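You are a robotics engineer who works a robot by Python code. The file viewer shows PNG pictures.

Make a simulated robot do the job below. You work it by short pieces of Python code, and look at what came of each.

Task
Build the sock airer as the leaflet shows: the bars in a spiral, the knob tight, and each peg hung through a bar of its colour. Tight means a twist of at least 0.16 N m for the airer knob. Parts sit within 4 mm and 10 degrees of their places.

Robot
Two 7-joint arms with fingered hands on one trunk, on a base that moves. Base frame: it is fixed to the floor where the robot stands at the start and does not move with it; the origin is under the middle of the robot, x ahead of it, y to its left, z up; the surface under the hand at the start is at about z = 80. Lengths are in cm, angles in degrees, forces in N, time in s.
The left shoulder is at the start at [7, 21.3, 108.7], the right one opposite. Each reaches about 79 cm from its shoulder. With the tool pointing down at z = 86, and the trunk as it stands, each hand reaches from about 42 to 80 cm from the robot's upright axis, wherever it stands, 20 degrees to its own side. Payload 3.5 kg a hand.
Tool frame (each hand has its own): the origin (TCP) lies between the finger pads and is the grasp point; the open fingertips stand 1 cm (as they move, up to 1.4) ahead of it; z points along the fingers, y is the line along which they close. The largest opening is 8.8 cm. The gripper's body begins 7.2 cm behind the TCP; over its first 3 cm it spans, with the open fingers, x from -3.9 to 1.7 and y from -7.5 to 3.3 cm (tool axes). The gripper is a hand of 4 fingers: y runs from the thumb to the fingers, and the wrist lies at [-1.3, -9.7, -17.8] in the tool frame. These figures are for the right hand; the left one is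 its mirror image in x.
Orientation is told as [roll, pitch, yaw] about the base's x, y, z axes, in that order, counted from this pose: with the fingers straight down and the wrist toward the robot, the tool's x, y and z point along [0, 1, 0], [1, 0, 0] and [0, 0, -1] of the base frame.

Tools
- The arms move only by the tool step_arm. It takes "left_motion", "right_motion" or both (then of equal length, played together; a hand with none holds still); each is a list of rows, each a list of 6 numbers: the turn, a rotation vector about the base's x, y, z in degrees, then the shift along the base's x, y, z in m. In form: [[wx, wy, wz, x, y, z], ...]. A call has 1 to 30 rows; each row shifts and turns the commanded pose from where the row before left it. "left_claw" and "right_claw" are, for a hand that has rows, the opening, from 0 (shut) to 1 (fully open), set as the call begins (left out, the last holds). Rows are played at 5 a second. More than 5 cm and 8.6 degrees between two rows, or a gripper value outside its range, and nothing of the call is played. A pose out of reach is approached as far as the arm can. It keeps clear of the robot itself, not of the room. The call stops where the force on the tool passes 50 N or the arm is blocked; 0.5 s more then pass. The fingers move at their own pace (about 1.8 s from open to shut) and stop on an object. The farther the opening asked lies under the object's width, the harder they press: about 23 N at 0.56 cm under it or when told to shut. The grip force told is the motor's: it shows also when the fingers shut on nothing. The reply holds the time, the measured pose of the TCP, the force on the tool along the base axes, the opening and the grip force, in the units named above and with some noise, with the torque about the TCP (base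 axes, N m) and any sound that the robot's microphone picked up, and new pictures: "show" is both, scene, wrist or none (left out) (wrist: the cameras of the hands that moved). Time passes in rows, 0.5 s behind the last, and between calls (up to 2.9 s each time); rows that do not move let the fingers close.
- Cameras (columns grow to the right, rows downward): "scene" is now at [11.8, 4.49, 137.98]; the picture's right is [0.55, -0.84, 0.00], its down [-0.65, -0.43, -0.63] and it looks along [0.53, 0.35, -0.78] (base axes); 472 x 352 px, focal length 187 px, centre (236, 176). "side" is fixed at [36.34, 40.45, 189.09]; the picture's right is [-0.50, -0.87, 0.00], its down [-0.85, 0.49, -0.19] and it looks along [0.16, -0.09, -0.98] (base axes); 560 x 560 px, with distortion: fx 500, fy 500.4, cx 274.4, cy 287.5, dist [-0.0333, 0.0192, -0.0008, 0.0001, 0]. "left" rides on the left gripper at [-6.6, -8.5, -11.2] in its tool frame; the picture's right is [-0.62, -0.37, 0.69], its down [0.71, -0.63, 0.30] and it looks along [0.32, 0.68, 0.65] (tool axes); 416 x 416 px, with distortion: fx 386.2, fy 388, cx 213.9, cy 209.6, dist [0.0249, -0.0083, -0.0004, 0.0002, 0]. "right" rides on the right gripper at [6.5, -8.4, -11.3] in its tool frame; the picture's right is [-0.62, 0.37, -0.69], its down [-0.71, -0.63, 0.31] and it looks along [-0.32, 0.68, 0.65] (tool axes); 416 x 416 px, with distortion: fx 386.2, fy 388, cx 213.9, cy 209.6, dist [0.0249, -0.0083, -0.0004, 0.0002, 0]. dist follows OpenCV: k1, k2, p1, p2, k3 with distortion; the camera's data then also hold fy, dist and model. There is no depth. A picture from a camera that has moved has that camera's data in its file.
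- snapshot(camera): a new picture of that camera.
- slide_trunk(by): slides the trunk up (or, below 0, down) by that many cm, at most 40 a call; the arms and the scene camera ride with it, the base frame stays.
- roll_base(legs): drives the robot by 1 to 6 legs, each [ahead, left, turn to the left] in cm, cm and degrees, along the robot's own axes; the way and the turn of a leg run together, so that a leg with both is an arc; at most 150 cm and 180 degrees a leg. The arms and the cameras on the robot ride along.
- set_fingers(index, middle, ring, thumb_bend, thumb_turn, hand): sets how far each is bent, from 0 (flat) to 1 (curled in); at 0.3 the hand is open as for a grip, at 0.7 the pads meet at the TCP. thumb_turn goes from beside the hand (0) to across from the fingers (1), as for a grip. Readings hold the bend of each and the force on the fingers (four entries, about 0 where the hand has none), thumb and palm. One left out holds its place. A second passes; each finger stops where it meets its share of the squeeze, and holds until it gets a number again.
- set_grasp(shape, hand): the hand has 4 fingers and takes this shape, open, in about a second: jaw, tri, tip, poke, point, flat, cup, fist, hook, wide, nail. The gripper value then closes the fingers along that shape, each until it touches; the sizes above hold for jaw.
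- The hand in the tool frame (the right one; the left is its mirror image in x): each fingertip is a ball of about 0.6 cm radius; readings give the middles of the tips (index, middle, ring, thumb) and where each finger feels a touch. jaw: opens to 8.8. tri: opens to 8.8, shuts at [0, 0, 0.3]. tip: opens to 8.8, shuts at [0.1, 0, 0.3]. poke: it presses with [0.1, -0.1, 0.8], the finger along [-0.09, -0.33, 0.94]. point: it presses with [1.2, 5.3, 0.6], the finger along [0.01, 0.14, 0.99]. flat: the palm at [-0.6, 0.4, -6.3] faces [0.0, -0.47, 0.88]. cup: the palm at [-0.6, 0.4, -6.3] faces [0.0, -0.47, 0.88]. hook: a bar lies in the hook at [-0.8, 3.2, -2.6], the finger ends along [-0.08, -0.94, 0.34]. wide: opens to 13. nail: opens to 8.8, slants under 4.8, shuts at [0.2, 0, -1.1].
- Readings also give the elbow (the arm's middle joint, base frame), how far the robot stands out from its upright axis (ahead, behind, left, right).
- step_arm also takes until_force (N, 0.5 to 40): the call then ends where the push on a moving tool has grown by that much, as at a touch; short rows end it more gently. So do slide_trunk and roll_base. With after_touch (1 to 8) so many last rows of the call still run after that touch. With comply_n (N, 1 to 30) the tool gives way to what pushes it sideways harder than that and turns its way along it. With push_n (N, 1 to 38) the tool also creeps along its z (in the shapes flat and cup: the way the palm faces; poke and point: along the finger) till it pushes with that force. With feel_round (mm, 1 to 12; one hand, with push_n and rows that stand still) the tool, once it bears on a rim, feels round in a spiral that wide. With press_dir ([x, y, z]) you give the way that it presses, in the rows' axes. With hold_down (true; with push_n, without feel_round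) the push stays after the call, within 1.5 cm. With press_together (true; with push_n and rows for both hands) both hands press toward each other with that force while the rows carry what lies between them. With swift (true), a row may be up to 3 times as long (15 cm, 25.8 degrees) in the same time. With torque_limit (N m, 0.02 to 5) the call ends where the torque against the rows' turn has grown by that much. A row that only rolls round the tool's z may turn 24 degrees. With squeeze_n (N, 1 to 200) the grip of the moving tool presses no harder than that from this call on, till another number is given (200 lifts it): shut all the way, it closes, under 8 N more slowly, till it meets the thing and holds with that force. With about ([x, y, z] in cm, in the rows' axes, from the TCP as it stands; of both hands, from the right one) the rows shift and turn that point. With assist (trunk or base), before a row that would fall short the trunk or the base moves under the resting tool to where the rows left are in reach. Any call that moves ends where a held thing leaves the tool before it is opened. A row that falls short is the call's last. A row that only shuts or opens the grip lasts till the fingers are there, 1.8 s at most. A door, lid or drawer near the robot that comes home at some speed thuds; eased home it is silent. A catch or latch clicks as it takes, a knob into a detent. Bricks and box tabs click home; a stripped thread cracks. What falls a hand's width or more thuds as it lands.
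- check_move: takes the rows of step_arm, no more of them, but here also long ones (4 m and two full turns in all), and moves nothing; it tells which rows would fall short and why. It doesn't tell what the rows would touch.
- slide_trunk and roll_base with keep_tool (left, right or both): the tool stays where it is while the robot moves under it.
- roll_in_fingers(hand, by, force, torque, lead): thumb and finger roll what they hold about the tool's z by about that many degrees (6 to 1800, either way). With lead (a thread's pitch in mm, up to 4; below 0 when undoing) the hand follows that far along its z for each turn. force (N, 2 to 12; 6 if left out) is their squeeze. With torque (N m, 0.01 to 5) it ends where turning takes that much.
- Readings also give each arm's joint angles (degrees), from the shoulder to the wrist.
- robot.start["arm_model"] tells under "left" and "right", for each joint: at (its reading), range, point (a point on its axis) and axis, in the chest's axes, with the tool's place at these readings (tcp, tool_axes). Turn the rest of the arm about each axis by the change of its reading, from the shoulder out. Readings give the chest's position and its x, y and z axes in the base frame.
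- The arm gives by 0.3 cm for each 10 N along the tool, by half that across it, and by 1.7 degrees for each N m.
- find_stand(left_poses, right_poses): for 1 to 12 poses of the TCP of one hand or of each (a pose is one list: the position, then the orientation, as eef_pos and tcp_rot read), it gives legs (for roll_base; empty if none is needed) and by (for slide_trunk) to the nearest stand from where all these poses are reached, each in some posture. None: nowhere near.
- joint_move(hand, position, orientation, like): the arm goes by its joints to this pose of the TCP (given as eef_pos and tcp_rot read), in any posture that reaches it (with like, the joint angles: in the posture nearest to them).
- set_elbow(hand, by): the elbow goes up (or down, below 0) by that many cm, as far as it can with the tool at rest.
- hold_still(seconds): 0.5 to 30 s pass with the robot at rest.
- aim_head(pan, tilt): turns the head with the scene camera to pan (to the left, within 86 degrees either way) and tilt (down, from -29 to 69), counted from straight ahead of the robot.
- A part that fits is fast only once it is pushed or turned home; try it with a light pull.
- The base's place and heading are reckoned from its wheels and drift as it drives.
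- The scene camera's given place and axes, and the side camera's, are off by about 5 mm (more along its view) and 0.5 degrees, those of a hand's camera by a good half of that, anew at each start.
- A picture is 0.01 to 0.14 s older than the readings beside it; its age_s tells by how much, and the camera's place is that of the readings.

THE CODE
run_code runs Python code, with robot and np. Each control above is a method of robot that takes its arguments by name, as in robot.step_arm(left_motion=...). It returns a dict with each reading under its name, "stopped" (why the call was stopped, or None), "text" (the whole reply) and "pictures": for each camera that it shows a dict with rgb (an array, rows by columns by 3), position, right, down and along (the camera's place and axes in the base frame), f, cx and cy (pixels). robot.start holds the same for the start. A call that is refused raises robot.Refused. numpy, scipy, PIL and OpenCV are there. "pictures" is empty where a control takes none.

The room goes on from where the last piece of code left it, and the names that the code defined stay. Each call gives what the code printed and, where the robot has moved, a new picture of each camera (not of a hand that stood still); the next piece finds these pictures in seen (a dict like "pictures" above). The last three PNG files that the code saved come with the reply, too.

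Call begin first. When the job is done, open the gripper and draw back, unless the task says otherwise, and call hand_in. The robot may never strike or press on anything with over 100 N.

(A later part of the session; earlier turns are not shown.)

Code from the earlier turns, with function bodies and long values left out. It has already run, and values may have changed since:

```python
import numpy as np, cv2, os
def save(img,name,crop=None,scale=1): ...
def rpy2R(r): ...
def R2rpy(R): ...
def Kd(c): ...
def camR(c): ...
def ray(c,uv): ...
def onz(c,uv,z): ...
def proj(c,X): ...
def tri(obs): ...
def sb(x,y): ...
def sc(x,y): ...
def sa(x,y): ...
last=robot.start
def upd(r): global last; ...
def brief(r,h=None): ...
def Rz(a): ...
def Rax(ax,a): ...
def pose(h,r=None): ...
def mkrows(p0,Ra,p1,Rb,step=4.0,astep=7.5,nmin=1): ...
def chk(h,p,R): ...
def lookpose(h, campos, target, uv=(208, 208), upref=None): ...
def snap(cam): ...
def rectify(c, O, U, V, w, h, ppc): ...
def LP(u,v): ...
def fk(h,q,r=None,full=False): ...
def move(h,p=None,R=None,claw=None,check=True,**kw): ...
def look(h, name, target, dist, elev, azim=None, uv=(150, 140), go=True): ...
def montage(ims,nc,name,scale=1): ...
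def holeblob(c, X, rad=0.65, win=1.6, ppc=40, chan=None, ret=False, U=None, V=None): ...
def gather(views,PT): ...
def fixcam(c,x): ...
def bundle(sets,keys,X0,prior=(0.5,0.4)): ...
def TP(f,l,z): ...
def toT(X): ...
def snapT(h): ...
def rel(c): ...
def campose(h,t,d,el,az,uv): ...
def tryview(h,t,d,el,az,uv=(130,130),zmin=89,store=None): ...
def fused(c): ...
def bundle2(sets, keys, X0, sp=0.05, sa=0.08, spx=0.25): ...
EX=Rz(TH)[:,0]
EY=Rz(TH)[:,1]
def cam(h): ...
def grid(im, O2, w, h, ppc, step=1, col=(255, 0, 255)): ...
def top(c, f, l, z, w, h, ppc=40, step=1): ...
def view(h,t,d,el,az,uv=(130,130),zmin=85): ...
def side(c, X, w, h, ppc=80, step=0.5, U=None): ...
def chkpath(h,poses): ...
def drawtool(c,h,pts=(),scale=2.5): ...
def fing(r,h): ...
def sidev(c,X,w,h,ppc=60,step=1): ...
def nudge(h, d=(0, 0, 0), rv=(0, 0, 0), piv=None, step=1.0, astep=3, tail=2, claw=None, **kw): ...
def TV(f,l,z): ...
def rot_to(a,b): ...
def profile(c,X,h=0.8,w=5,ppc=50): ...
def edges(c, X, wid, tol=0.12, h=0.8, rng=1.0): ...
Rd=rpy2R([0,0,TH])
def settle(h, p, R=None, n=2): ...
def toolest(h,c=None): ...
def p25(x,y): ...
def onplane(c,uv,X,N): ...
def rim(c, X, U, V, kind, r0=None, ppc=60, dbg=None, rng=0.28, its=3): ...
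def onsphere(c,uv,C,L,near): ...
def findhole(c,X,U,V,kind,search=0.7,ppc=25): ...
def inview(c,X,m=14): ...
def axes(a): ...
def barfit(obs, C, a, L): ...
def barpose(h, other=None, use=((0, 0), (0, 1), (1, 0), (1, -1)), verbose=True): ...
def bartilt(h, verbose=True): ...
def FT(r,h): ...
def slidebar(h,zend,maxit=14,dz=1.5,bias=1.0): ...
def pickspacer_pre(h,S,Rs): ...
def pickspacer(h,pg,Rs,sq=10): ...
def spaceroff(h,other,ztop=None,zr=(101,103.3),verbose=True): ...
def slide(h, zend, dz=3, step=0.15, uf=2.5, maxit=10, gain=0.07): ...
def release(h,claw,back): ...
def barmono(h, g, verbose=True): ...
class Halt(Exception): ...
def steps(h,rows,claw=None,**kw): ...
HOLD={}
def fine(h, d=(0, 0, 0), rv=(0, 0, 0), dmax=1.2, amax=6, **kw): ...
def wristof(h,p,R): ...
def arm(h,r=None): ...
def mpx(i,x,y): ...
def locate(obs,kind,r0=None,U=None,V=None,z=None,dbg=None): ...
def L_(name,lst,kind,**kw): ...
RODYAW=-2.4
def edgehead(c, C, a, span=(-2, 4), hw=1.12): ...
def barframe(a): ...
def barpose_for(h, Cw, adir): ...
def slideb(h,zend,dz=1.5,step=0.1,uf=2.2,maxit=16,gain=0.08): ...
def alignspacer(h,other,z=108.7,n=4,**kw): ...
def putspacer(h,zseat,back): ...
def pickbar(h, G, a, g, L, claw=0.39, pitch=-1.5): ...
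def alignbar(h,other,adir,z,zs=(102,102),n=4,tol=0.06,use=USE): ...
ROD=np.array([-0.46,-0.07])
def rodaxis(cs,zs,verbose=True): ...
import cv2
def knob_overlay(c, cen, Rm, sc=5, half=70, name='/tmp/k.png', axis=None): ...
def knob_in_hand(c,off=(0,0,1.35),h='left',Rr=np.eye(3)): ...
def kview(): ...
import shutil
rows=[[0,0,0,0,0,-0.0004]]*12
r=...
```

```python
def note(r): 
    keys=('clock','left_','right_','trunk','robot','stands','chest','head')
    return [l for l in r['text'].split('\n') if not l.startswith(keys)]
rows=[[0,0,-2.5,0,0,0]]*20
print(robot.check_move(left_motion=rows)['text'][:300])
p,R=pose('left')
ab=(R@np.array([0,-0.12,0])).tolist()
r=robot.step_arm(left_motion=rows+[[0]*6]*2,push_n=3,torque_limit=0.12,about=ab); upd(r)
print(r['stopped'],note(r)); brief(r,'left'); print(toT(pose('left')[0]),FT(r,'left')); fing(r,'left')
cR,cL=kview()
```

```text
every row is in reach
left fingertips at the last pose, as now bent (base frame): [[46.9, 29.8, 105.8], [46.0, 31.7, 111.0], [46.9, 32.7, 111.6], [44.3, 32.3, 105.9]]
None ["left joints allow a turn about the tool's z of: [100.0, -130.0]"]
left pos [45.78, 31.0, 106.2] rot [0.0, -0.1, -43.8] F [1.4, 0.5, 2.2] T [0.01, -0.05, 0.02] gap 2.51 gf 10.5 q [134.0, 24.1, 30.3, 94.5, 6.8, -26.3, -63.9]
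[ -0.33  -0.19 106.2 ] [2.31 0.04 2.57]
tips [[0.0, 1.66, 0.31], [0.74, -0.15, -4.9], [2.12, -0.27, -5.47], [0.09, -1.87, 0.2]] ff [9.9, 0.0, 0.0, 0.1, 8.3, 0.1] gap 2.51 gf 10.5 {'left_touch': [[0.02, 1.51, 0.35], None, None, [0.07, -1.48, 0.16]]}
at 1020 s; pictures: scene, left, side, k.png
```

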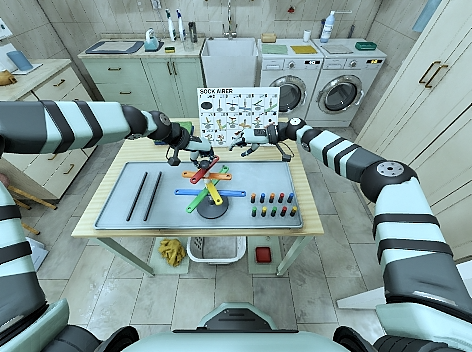

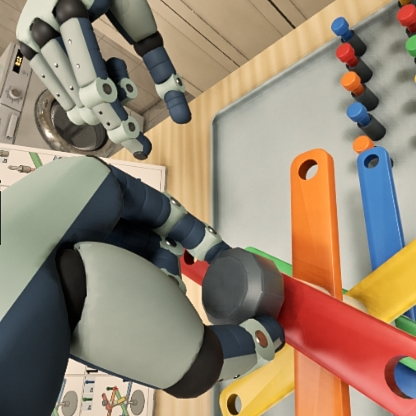

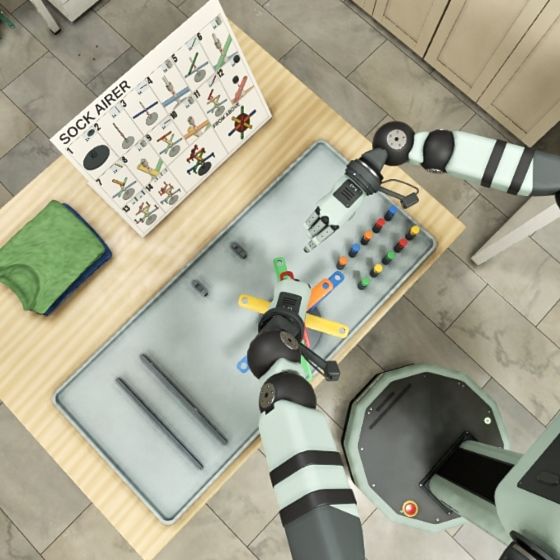

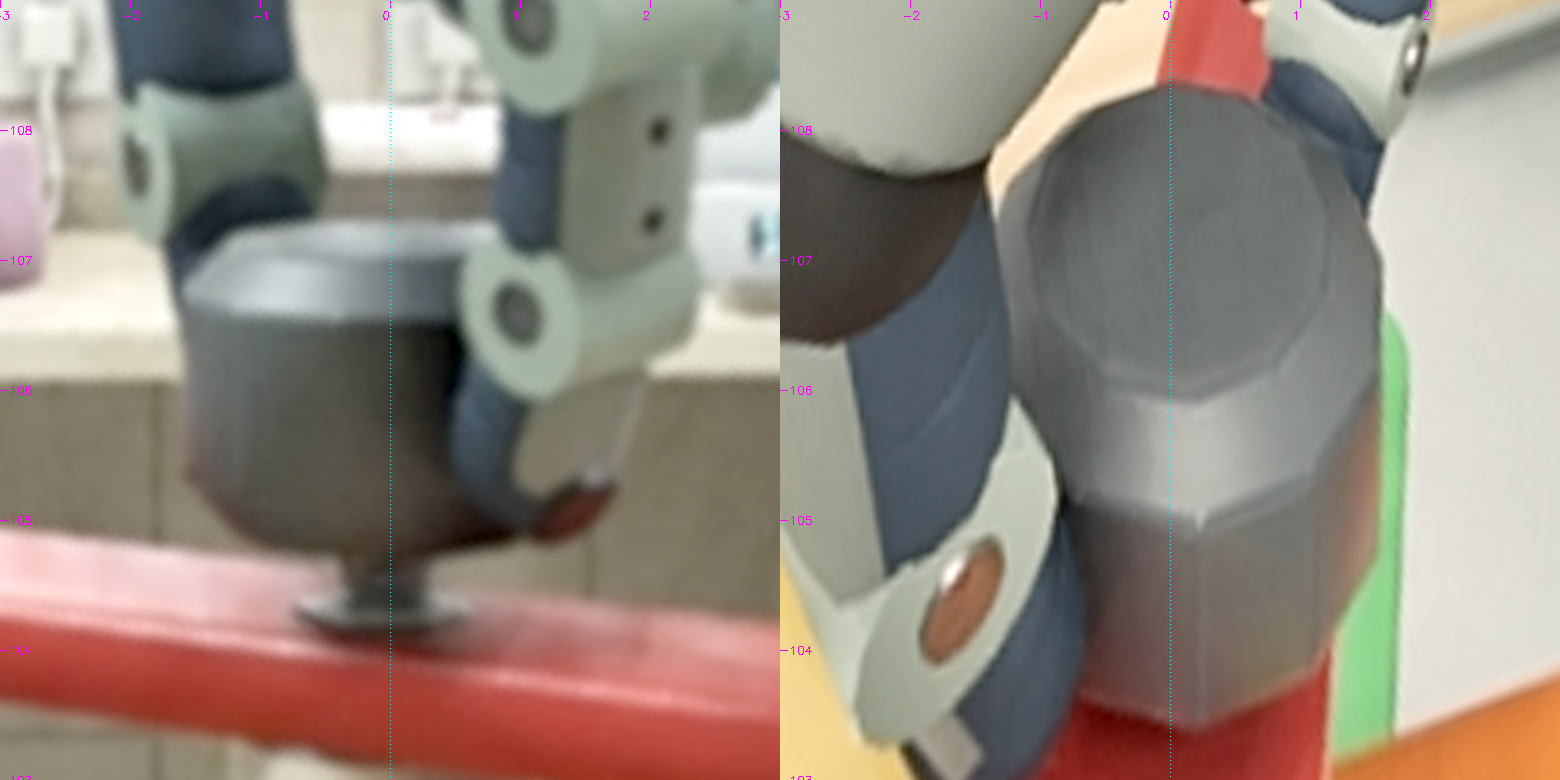

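```python
r=fine('left',TV(0.04,0,0),tail=3); print(FT(r,'left'))
r=robot.roll_in_fingers(hand='left',by=360,force=6,torque=0.08,lead=1.25); upd(r)
print(r['stopped'],note(r)); brief(r,'left'); print(toT(pose('left')[0])); fing(r,'left')
cR,cL=kview()
```

```text
[ 2.6  -0.37  2.37]
None ['fingers rolled: 358.0', 'strokes: 12']
left pos [45.67, 30.89, 105.96] rot [0.0, 0.0, -43.8] F [0.6, 1.7, -0.4] T [-0.01, -0.02, 0.01] gap 3.28 gf 0.0 q [133.6, 24.0, 30.2, 94.4, 6.7, -26.2, -64.0]
[ -0.46  -0.26 105.96]
tips [[0.06, 2.19, 0.39], [0.66, -0.28, -4.27], [2.12, -0.39, -4.96], [0.22, -2.35, 0.15]] ff [0.1, 0.0, 0.1, 0.0, 0.0, 0.1] gap 3.28 gf 0.0 {}
at 1045 s; pictures: scene, left, side, k.png
```

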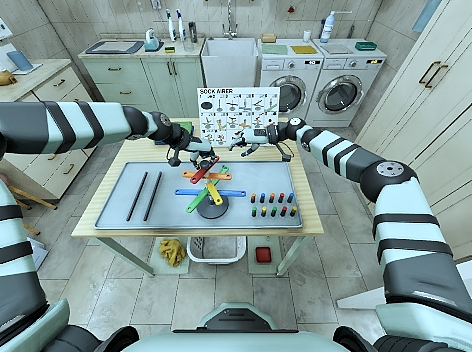

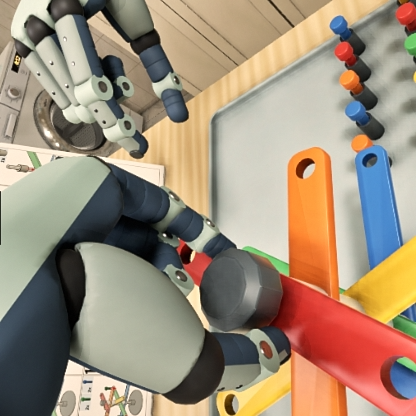

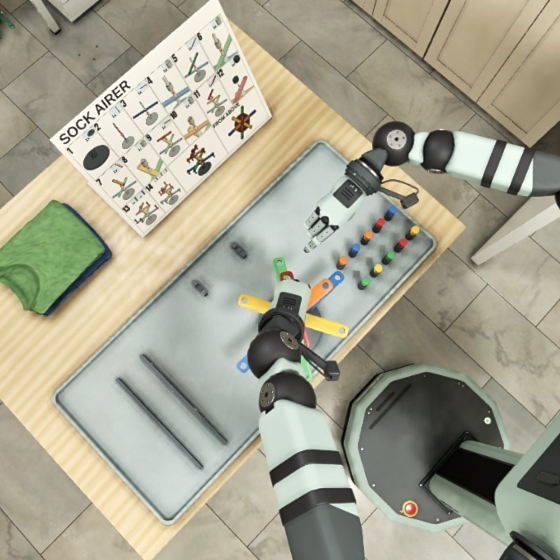

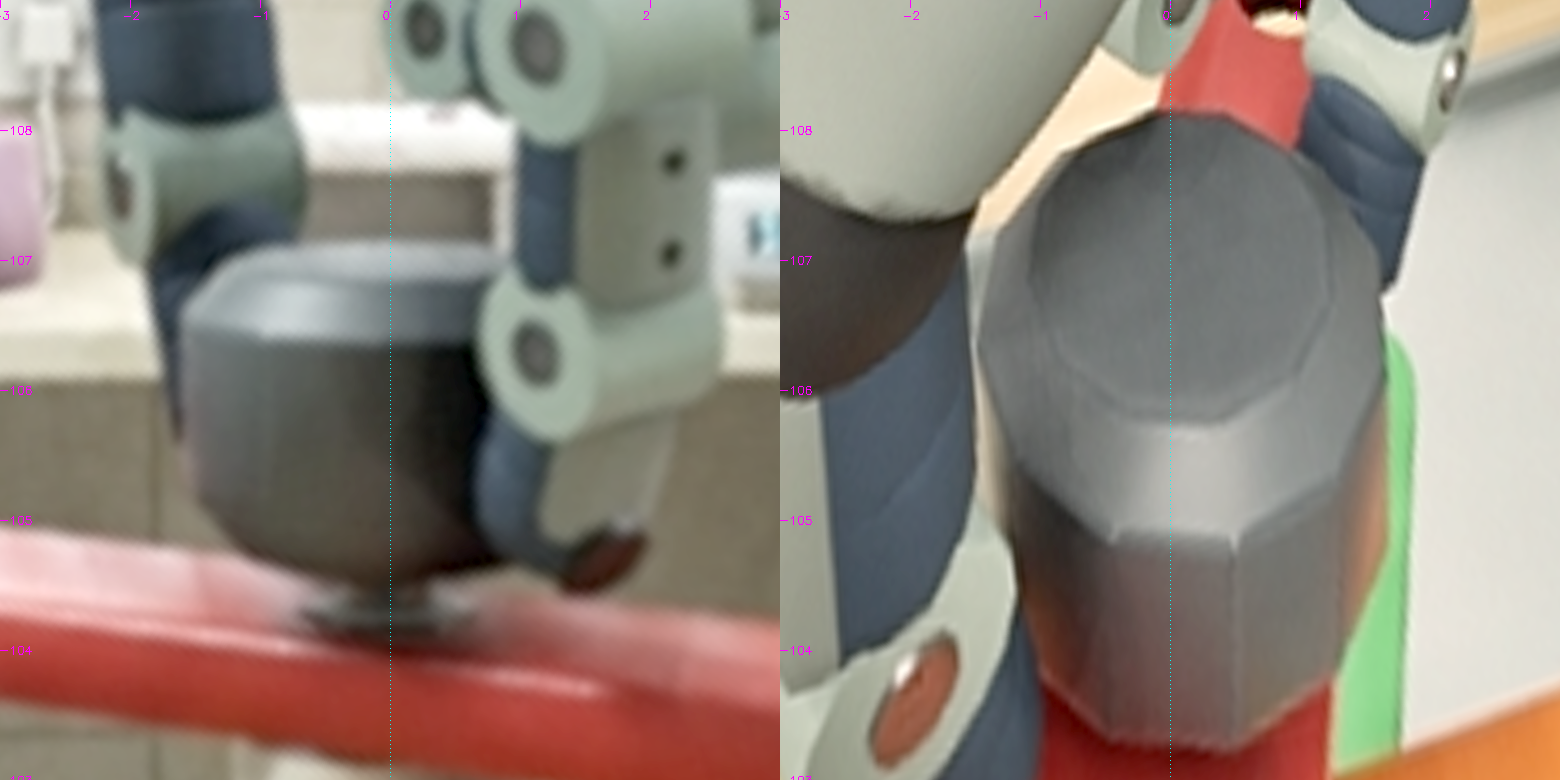

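```python
HOLD['left']=None
r=nudge('left',TV(0.03,0.05,0.25),tail=3)
print(toT(pose('left')[0]))
r=robot.roll_in_fingers(hand='left',by=450,force=6,torque=0.07,lead=1.8); upd(r)
print(r['stopped'],note(r)); brief(r,'left'); print(toT(pose('left')[0])); fing(r,'left')
cR,cL=kview()
```

```text
[ -0.46  -0.36 106.13]
None ['fingers rolled: 449.0', 'strokes: 14']
left pos [45.65, 30.8, 105.97] rot [0.0, 0.0, -43.8] F [0.9, 0.0, 0.0] T [0.0, 0.01, 0.03] gap 3.51 gf 0.0 q [133.7, 24.0, 30.2, 94.5, 6.7, -26.2, -64.0]
[ -0.51  -0.34 105.97]
tips [[-0.06, 2.3, 0.34], [0.65, -0.31, -4.18], [2.15, -0.53, -4.89], [0.07, -2.35, 0.24]] ff [0.0, 0.0, 0.0, 0.1, 0.0, 0.1] gap 3.51 gf 0.0 {}
at 1076 s; pictures: scene, side, k.png
```

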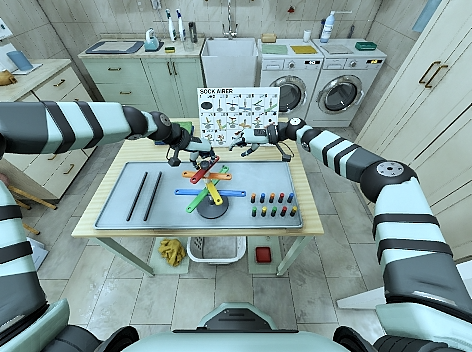

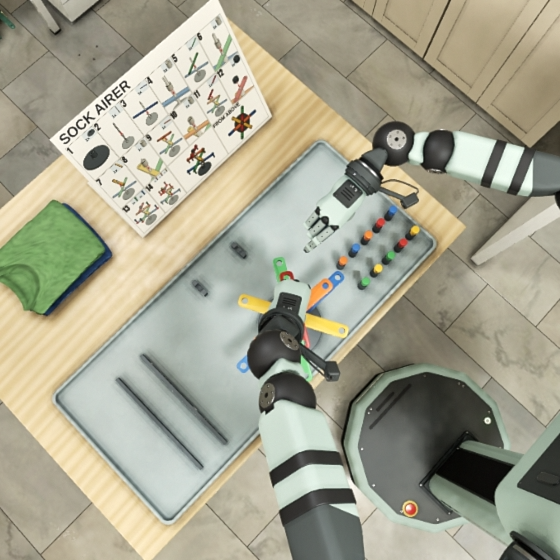

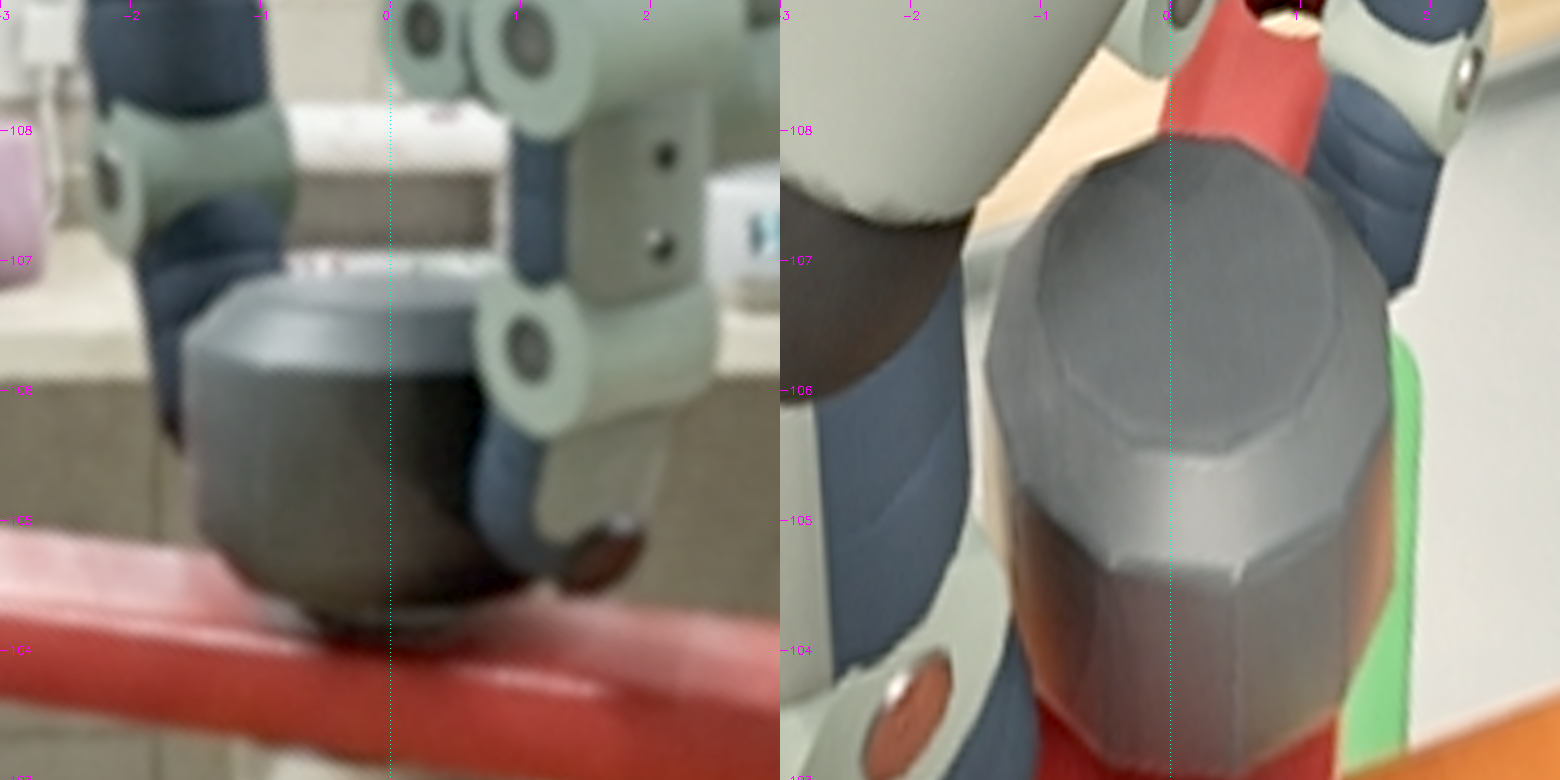

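```python
def orangehole(c):
    # right end hole of the orange bar as a turn indicator
    X=TP(ROD[0],ROD[1],100.75)+Rz(RODYAW)@(-EY)*7.6
    im=np.array(c['rgb']).astype(float)
    return X
cL0=cam('left')
def shift_patch(c0,c1,box=(280,140,345,200)):
    a=cv2.cvtColor(c0['rgb'],cv2.COLOR_RGB2GRAY).astype(np.float32); b=cv2.cvtColor(c1['rgb'],cv2.COLOR_RGB2GRAY).astype(np.float32)
    x0,y0,x1,y1=box; T=a[y0:y1,x0:x1]; S=b[y0-40:y1+40,x0-40:min(x1+60,416)]
    m=cv2.matchTemplate(S,T,cv2.TM_CCOEFF_NORMED); j=np.unravel_index(m.argmax(),m.shape)
    return j[1]-40,j[0]-40,round(float(m.max()),2)
r=nudge('left',TV(0.03,0.1,0.05),tail=3)
cL0=cam('left')
for i in range(6):
    r=robot.roll_in_fingers(hand='left',by=60,force=6,torque=0.06,lead=1.0); upd(r)
    s=shift_patch(cL0,cam('left'))
    print(i,r['stopped'],note(r),r['left_ft_torque'],s)
    rolled=[float(l.split(':')[1]) for l in note(r) if l.startswith('fingers rolled')][0]
    if r['stopped'] or rolled<50 or len(note(r))>2 or abs(s[0])>4 or abs(s[1])>4: break
brief(r,'left'); print(toT(pose('left')[0])); fing(r,'left')
cR,cL=kview()
```

```text
0 None ['fingers rolled: 57.0', 'strokes: 3'] [-0.02, -0.01, 0.02] (np.int64(0), np.int64(0), 0.99)
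1 the twist at the wrist rose to the torque asked for ['fingers rolled: 39.0', 'strokes: 1', 'stopped: the twist at the wrist rose to the torque asked for'] [-0.01, 0.05, -0.02] (np.int64(0), np.int64(0), 0.99)
left pos [45.63, 30.91, 106.06] rot [0.0, 0.0, -43.8] F [-0.5, -0.2, 0.3] T [-0.01, 0.05, -0.02] gap 2.85 gf 0.1 q [133.7, 24.0, 30.2, 94.2, 6.7, -26.4, -64.0]
STOPPED the twist at the wrist rose to the torque asked for
[ -0.5   -0.23 106.06]
tips [[-0.47, 2.24, 0.41], [0.75, -0.32, -4.34], [2.11, -0.6, -4.89], [0.61, -2.31, 0.3]] ff [0.0, 0.1, 0.0, 0.1, 0.0, 0.0] gap 2.85 gf 0.1 {}
at 1092 s; pictures: scene, side, k.png
```

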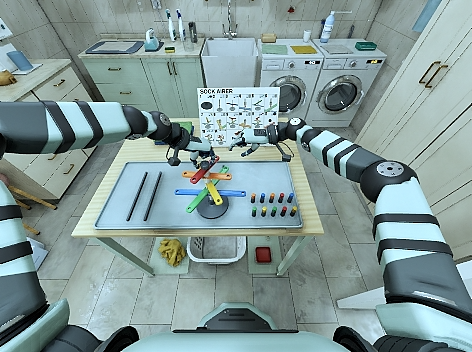

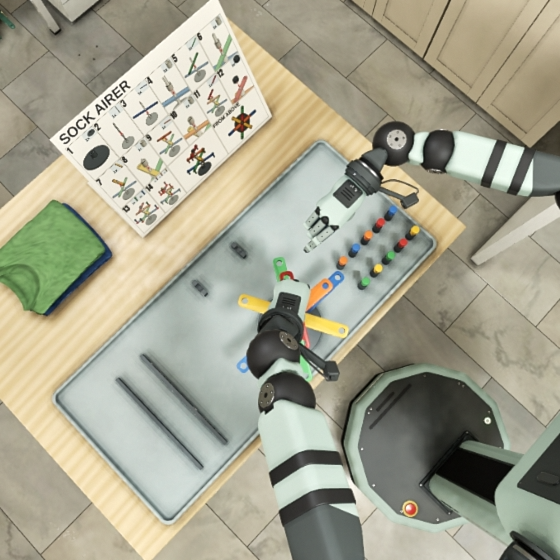

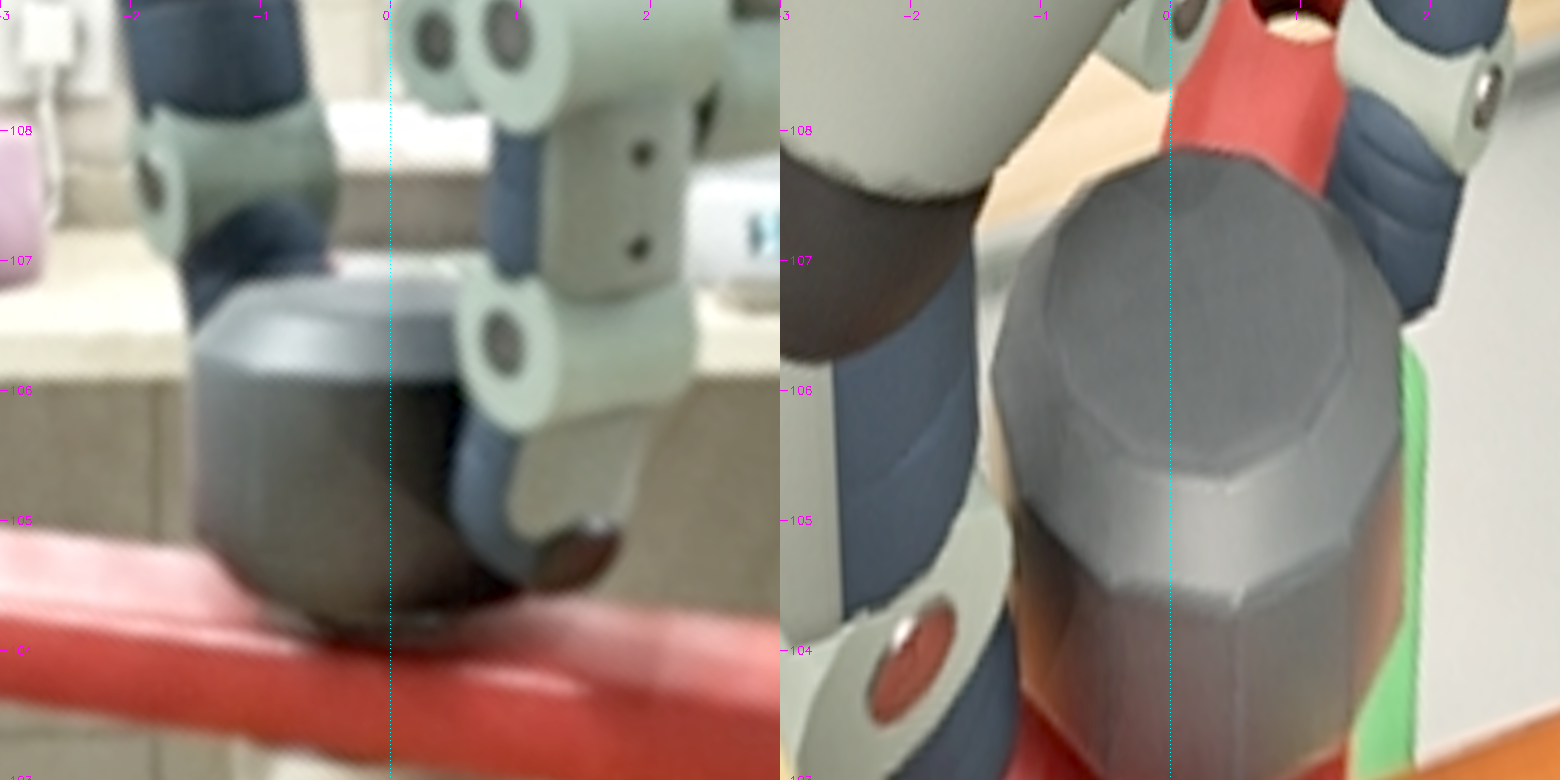

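```python
ab_=Rz(RODYAW)@(-EY)
Xb=TP(ROD[0],ROD[1],89.57)+ab_*12.3
Rh=Rz(RODYAW)@Rax(EX,35)@Rd
zt=Rh[:,2]
print(toT(Xb), zt@EX, zt@EY, zt[2])
p,R=pose('right')
r=nudge('right',TV(0,-8,0),step=2)
pA=Xb-zt*0.28-zt*12
print(toT(pA)); print(chkpath('right',[(pA,Rh),(Xb-zt*0.28,Rh)]))
r=move('right',pA,Rh,claw=0.5,step=2,astep=6)
r=move('right',Xb-zt*3.5,Rh,step=1.5,until_force=5)
brief(r,'right')
c=cam('right')
save(top(c,-1,-11,89.97,8,8,ppc=90),'/tmp/k.png')
```

```text
[ -0.98 -12.36  89.57] 0.024018888235864688 0.5730733123650751 -0.8191520442889921
[ -1.27 -19.4   99.63]
every row is in reach
right fingertips at the last pose, as now bent (base frame): [[50.9, 19.8, 89.5], [48.8, 16.2, 92.6], [48.9, 14.7, 92.3], [45.9, 18.5, 89.6]]
right pos [48.91, 17.14, 92.58] rot [35.0, 0.1, 13.8] F [0.3, 0.4, -0.3] T [0.0, 0.0, -0.02] gap 4.28 gf 0.0 q [92.7, 36.2, 61.9, 103.0, 17.4, 24.6, -23.0]
at 1101 s; pictures: scene, right, side, k.png
```

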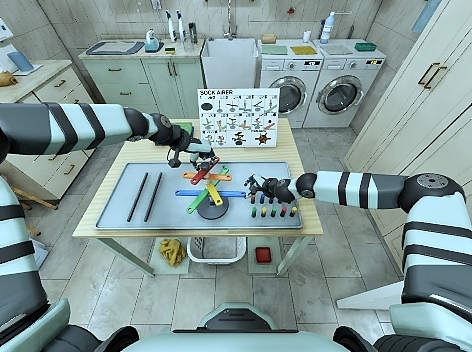

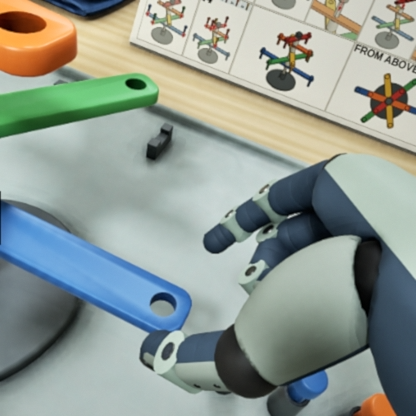

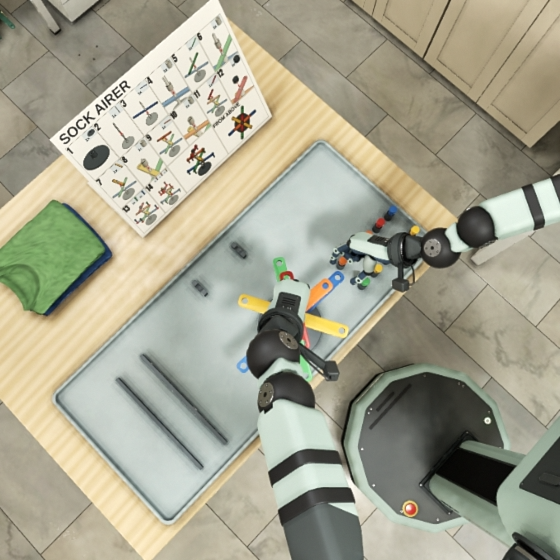

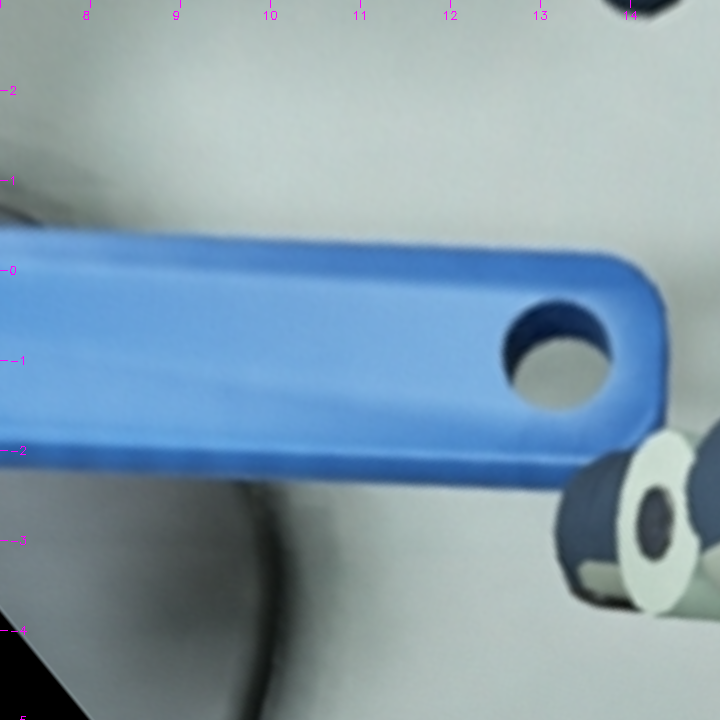

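```python
Xb=TP(-0.9,-12.3,89.57)
r=move('right',Xb-zt*0.28,Rh,step=0.7,until_force=4)
r=steps('right',[[0]*6]*4,claw=0.0,squeeze_n=8)
r=robot.hold_still(seconds=1.0); upd(r)
brief(r,'right'); fing(r,'right'); print(FT(r,'right'))
# left: open, turn back to yaw -10, centred on the knob
r=steps('left',[[0]*6]*3,claw=0.5)
c=cam('left'); 
save(top(c,ROD[0],ROD[1],106.7,6,6,ppc=120),'/tmp/k.png')
print(toT(pose('left')[0]))
```

```text
right pos [48.71, 19.18, 89.85] rot [34.9, 0.1, 13.3] F [0.2, -0.4, 1.2] T [0.02, -0.01, -0.02] gap 2.18 gf 8.2 q [88.8, 31.4, 61.0, 98.6, 14.2, 26.5, -23.4]
tips [[0.11, 1.58, 0.35], [-0.67, -0.14, -4.86], [-2.12, -0.41, -5.52], [0.0, -1.76, 0.21]] ff [6.8, 0.0, 0.1, 0.1, 6.8, 0.0] gap 2.18 gf 8.2 {'right_touch': [[0.11, 1.08, 0.32], None, None, [0.04, -1.3, 0.21]]}
[-0.1   0.11 -0.29]
[ -0.49  -0.23 106.06]
at 1107 s; pictures: scene, right, left, side, k.png
```

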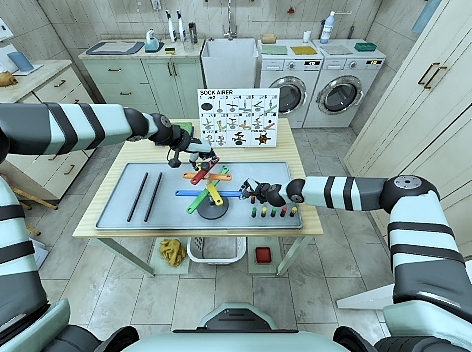

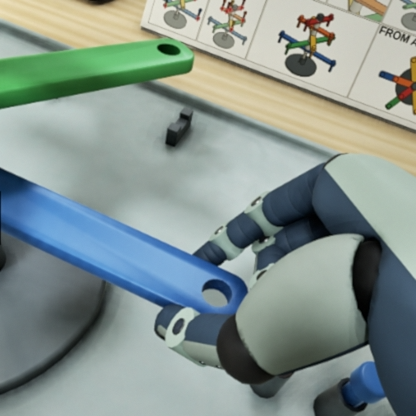

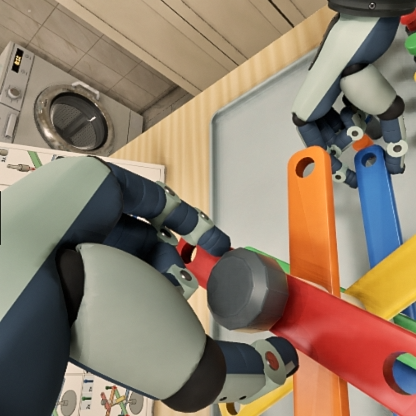

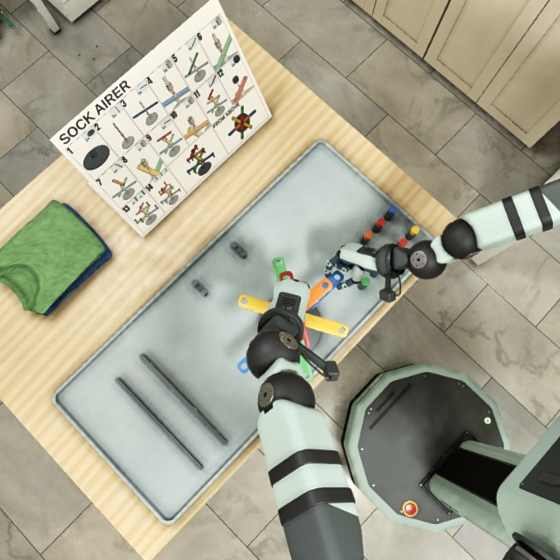

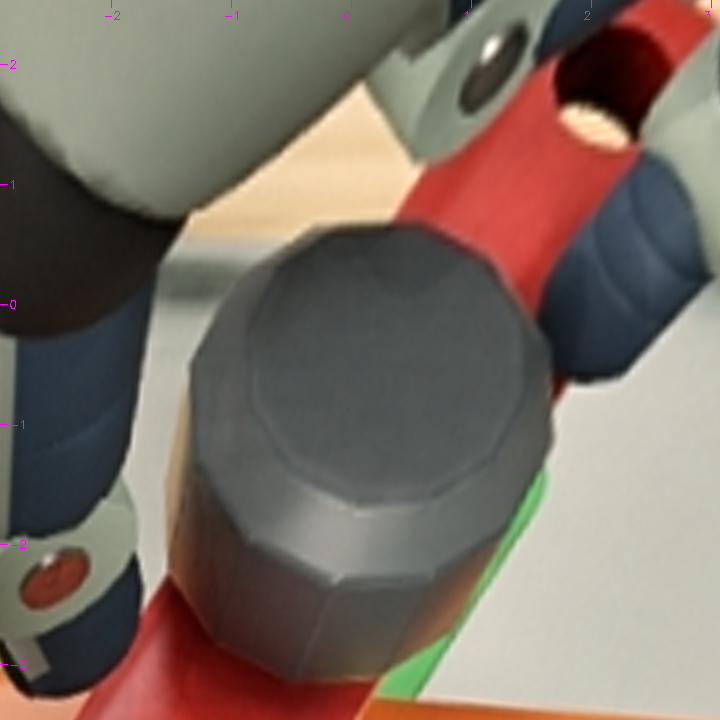

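```python
def tq(h='left',n=6):
    T=[];F=[];F2=[]
    for i in range(n):
        r=robot.hold_still(seconds=0.5); upd(r); T.append(r[h+'_ft_torque']); F.append(FT(r,h)); F2.append(FT(r,'right'))
    return np.round(np.mean(T,0),3),np.round(np.mean(F,0),2),np.round(np.mean(F2,0),2)
R5=Rz(5)@Rd
r=move('left',TP(ROD[0]+0.08,ROD[1]-0.1,105.95),R5,step=0.5,astep=5)
brief(r,'left'); print(toT(pose('left')[0]))
print('open',tq())
r=steps('left',[[0]*6]*4,claw=0.0,squeeze_n=18)
r=robot.hold_still(seconds=0.6); upd(r); fing(r,'left')
print('shut',tq())
c=cam('left'); 
save(top(c,ROD[0],ROD[1],106.7,6,6,ppc=120),'/tmp/k.png')
```

```text
left pos [45.86, 31.27, 105.78] rot [-0.2, -0.4, 21.0] F [0.1, 0.1, 0.1] T [-0.01, -0.01, 0.0] gap 4.32 gf 0.0 q [137.9, 9.0, 36.9, 104.7, 41.0, 1.3, 4.4]
[ -0.18   0.05 105.78]
open (array([-0.01,  0.  , -0.01]), array([-0.18,  0.06,  0.  ]), array([0.02, 0.27, 0.08]))
tips [[-0.03, 1.33, 0.32], [0.65, -0.19, -4.94], [2.13, -0.41, -5.48], [0.07, -1.96, 0.19]] ff [17.4, 0.0, 0.0, 0.1, 16.7, 0.1] gap 1.8 gf 18.0 {'left_touch': [[0.02, 1.21, 0.3], None, None, [-0.04, -1.82, 0.04]], 'right_touch': [[0.15, 1.15, 0.3], None, None, [0.01, -1.26, 0.19]]}
shut (array([-0.01, -0.04, -0.04]), array([0.59, 0.18, 0.32]), array([ 0.09,  0.12, -0.  ]))
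at 1119 s; pictures: scene, left, side, k.png
```

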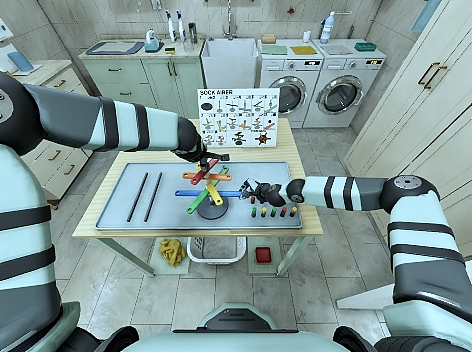

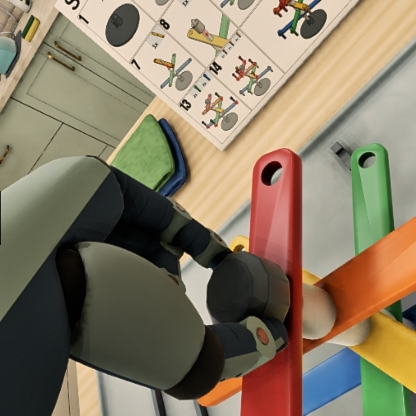

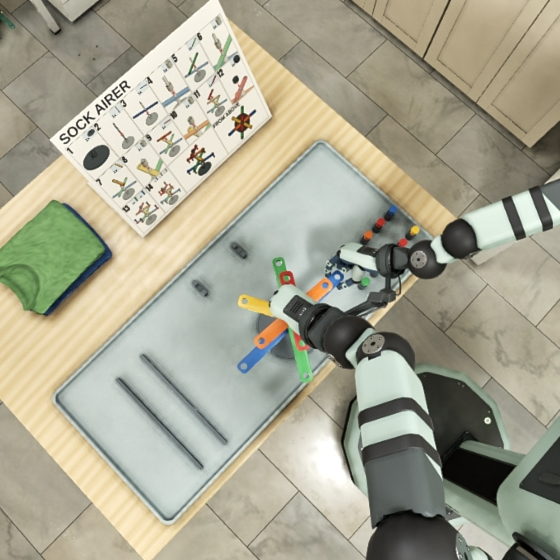

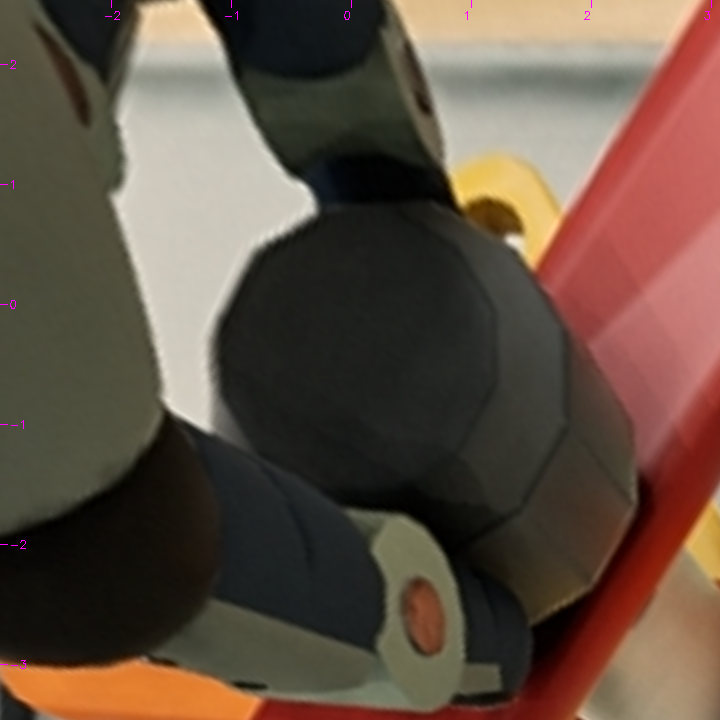

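```python
log=[]
tot=0
for i in range(14):
    p,R=pose('left')
    ab=(R@np.array([0,-0.28,0])).tolist()
    r=robot.step_arm(left_motion=[[0,0,-1,0,0,0]]*2+[[0]*6],about=ab); upd(r); tot+=2
    nt=[l for l in note(r) if 'joints allow' not in l]
    T,F,F2=tq(n=4)
    print(tot,r['stopped'],nt,T,F,F2,last['left_finger_gap'] if isinstance(last,dict) else '')
    if T[2]>0.2 or nt or np.abs(F).max()>6: break
fing(last,'left')
c=cam('left'); 
save(top(c,ROD[0],ROD[1],106.7,6,6,ppc=120),'/tmp/k.png')
```

```text
2 None [] [ 0.02 -0.06 -0.03] [ 1.13 -0.61 -0.12] [0.04 0.5  0.08] 1.66
4 None [] [ 0.01 -0.06 -0.01] [2.23 0.2  0.13] [-0.29  0.17 -0.29] 1.66
6 None [] [ 0.02 -0.05  0.03] [ 2.54 -0.03 -0.15] [-0.05  0.07  0.15] 1.66
8 None [] [ 0.   -0.06  0.02] [ 1.92 -0.45  0.03] [-0.12 -0.29 -0.05] 1.66
10 None [] [ 0.01 -0.09  0.04] [ 2.09 -1.32  0.2 ] [-0.21  0.27  0.14] 1.66
12 None [] [ 0.01 -0.06  0.03] [ 2.18 -1.25 -0.14] [-0.28  0.46  0.33] 1.67
14 None [] [ 0.01 -0.11  0.04] [1.2  0.06 0.01] [-0.01  0.02  0.12] 1.67
16 None [] [ 0.01 -0.08  0.04] [1.07 0.02 0.05] [0.1  0.   0.29] 1.73
18 None [] [-0.01 -0.07  0.03] [ 1.67 -0.79 -0.04] [ 0.04  0.51 -0.25] 1.74
20 None [] [-0.   -0.06  0.04] [ 2.14 -1.67  0.13] [-0.1   0.47 -0.02] 1.74
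22 None [] [ 0.01 -0.07  0.02] [ 2.35 -1.86 -0.18] [-0.05  0.78  0.16] 1.73
24 None [] [-0.01 -0.07  0.03] [ 2.58 -1.46  0.08] [-0.08  0.3   0.02] 1.73
26 None [] [-0.01 -0.07  0.03] [ 2.13 -0.26 -0.04] [-0.23 -0.21  0.07] 1.73
28 None [] [-0.   -0.07  0.03] [ 2.03 -0.57  0.05] [-0.24  0.19  0.22] 1.73
tips [[0.01, 1.22, 0.33], [0.75, -0.23, -4.98], [2.09, -0.31, -5.42], [-0.04, -1.88, 0.19]] ff [18.1, 0.0, 0.0, 0.1, 16.4, 0.0] gap 1.73 gf 17.6 {'left_touch': [[0.02, 1.27, 0.32], None, None, [0.06, -1.75, 0.13]], 'right_touch': [[-0.04, 1.23, 0.29], None, None, [0.0, -1.16, 0.26]]}
at 1159 s; pictures: scene, left, side, k.png
```

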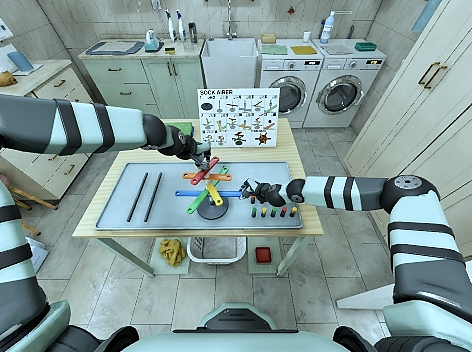

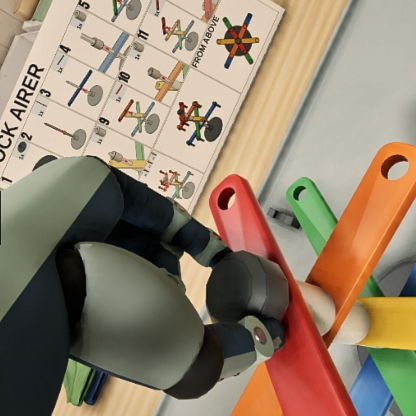

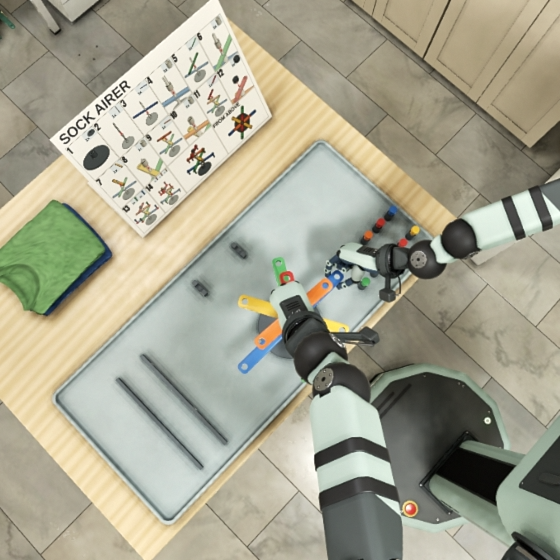

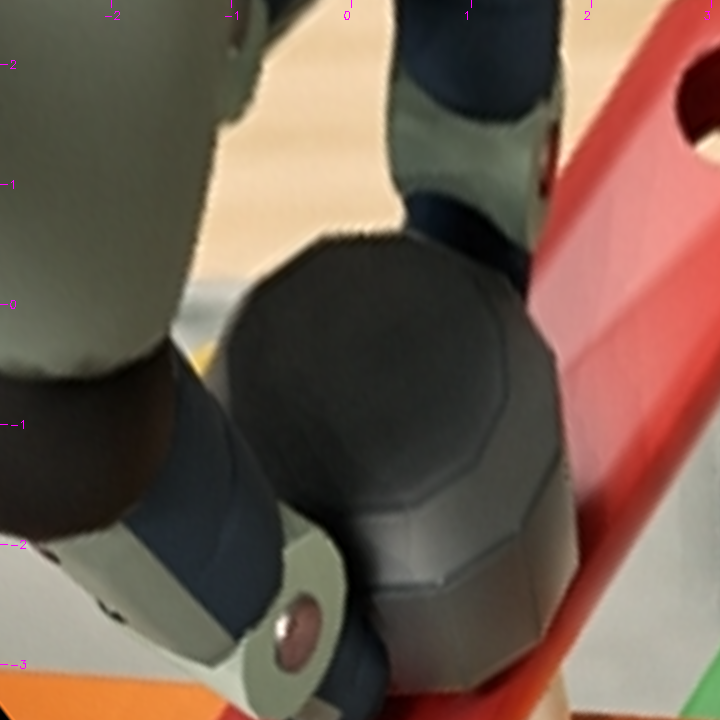

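```python
def yawT(h):
    p,R=pose(h); y=R[:,1]; return np.degrees(np.arctan2(y@EY,y@EX))
def tighten(ymin=-62,da=4,lim=0.2,n=3,yc=-0.28):
    F=np.zeros(3)
    while yawT('left')-da>ymin:
        p,R=pose('left')
        ab=(R@np.array([0,yc,0])).tolist()
        d=np.clip(F[:2]*0.012,-0.04,0.04); v=TV(d[0],d[1],0)/100
        k=max(1,int(np.ceil(da/1.5)))
        r=robot.step_arm(left_motion=[[0,0,-da/k,v[0]/k,v[1]/k,0]]*k+[[0]*6],about=ab); upd(r)
        nt=[l for l in note(r) if 'joints allow' not in l]
        T,F,F2=tq(n=n)
        print(round(yawT('left'),1),r['stopped'],nt,T,F,F2,last['left_finger_gap'])
        if T[2]>lim or nt or np.abs(F).max()>7: return T[2]
    return None
print(tighten(lim=0.12))
fing(last,'left')
c=cam('left'); 
save(top(c,ROD[0],ROD[1],106.7,6,6,ppc=120),'/tmp/k.png')
```

```text
-27.1 None [] [-0.02 -0.07  0.03] [ 1.98 -1.77  0.24] [-0.02  0.49 -0.04] 1.75
-31.0 None [] [-0.01 -0.03  0.03] [ 2.08 -0.15  0.1 ] [-0.16  0.06 -0.11] 1.75
-35.1 None [] [-0.03 -0.06  0.01] [ 1.18  0.22 -0.07] [-0.14 -0.34 -0.23] 1.47
-39.1 None [] [-0.01 -0.05  0.03] [ 2.01 -0.34 -0.21] [ 0.16  0.34 -0.12] 1.47
-42.8 None [] [-0.02 -0.05  0.02] [ 1.56 -0.44 -0.05] [-0.3  -0.06  0.05] 1.47
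-46.8 None [] [-0.01 -0.04  0.04] [ 0.73 -0.34 -0.15] [ 0.01 -0.3   0.11] 1.33
-50.9 None [] [-0.03 -0.03  0.02] [ 0.25  0.13 -0.07] [ 0.24 -0.3  -0.13] 1.32
-54.9 None [] [-0.01 -0.06  0.04] [ 0.97 -0.27  0.03] [ 0.09 -0.26 -0.02] 1.34
-59.0 None [] [-0.01 -0.05  0.02] [ 1.86 -0.6   0.03] [ 0.19  0.22 -0.18] 1.33
None
tips [[0.0, 1.19, 0.46], [0.7, -0.15, -4.93], [2.09, -0.31, -5.42], [-0.08, -1.63, 0.19]] ff [18.2, 0.1, 0.0, 0.1, 17.1, 0.0] gap 1.33 gf 18.4 {'left_touch': [[-0.01, 1.33, 0.35], None, None, [-0.15, -1.68, 0.21]], 'right_touch': [[0.03, 1.23, 0.29], None, None, [0.05, -1.17, 0.22]]}
at 1181 s; pictures: scene, left, side, k.png
```

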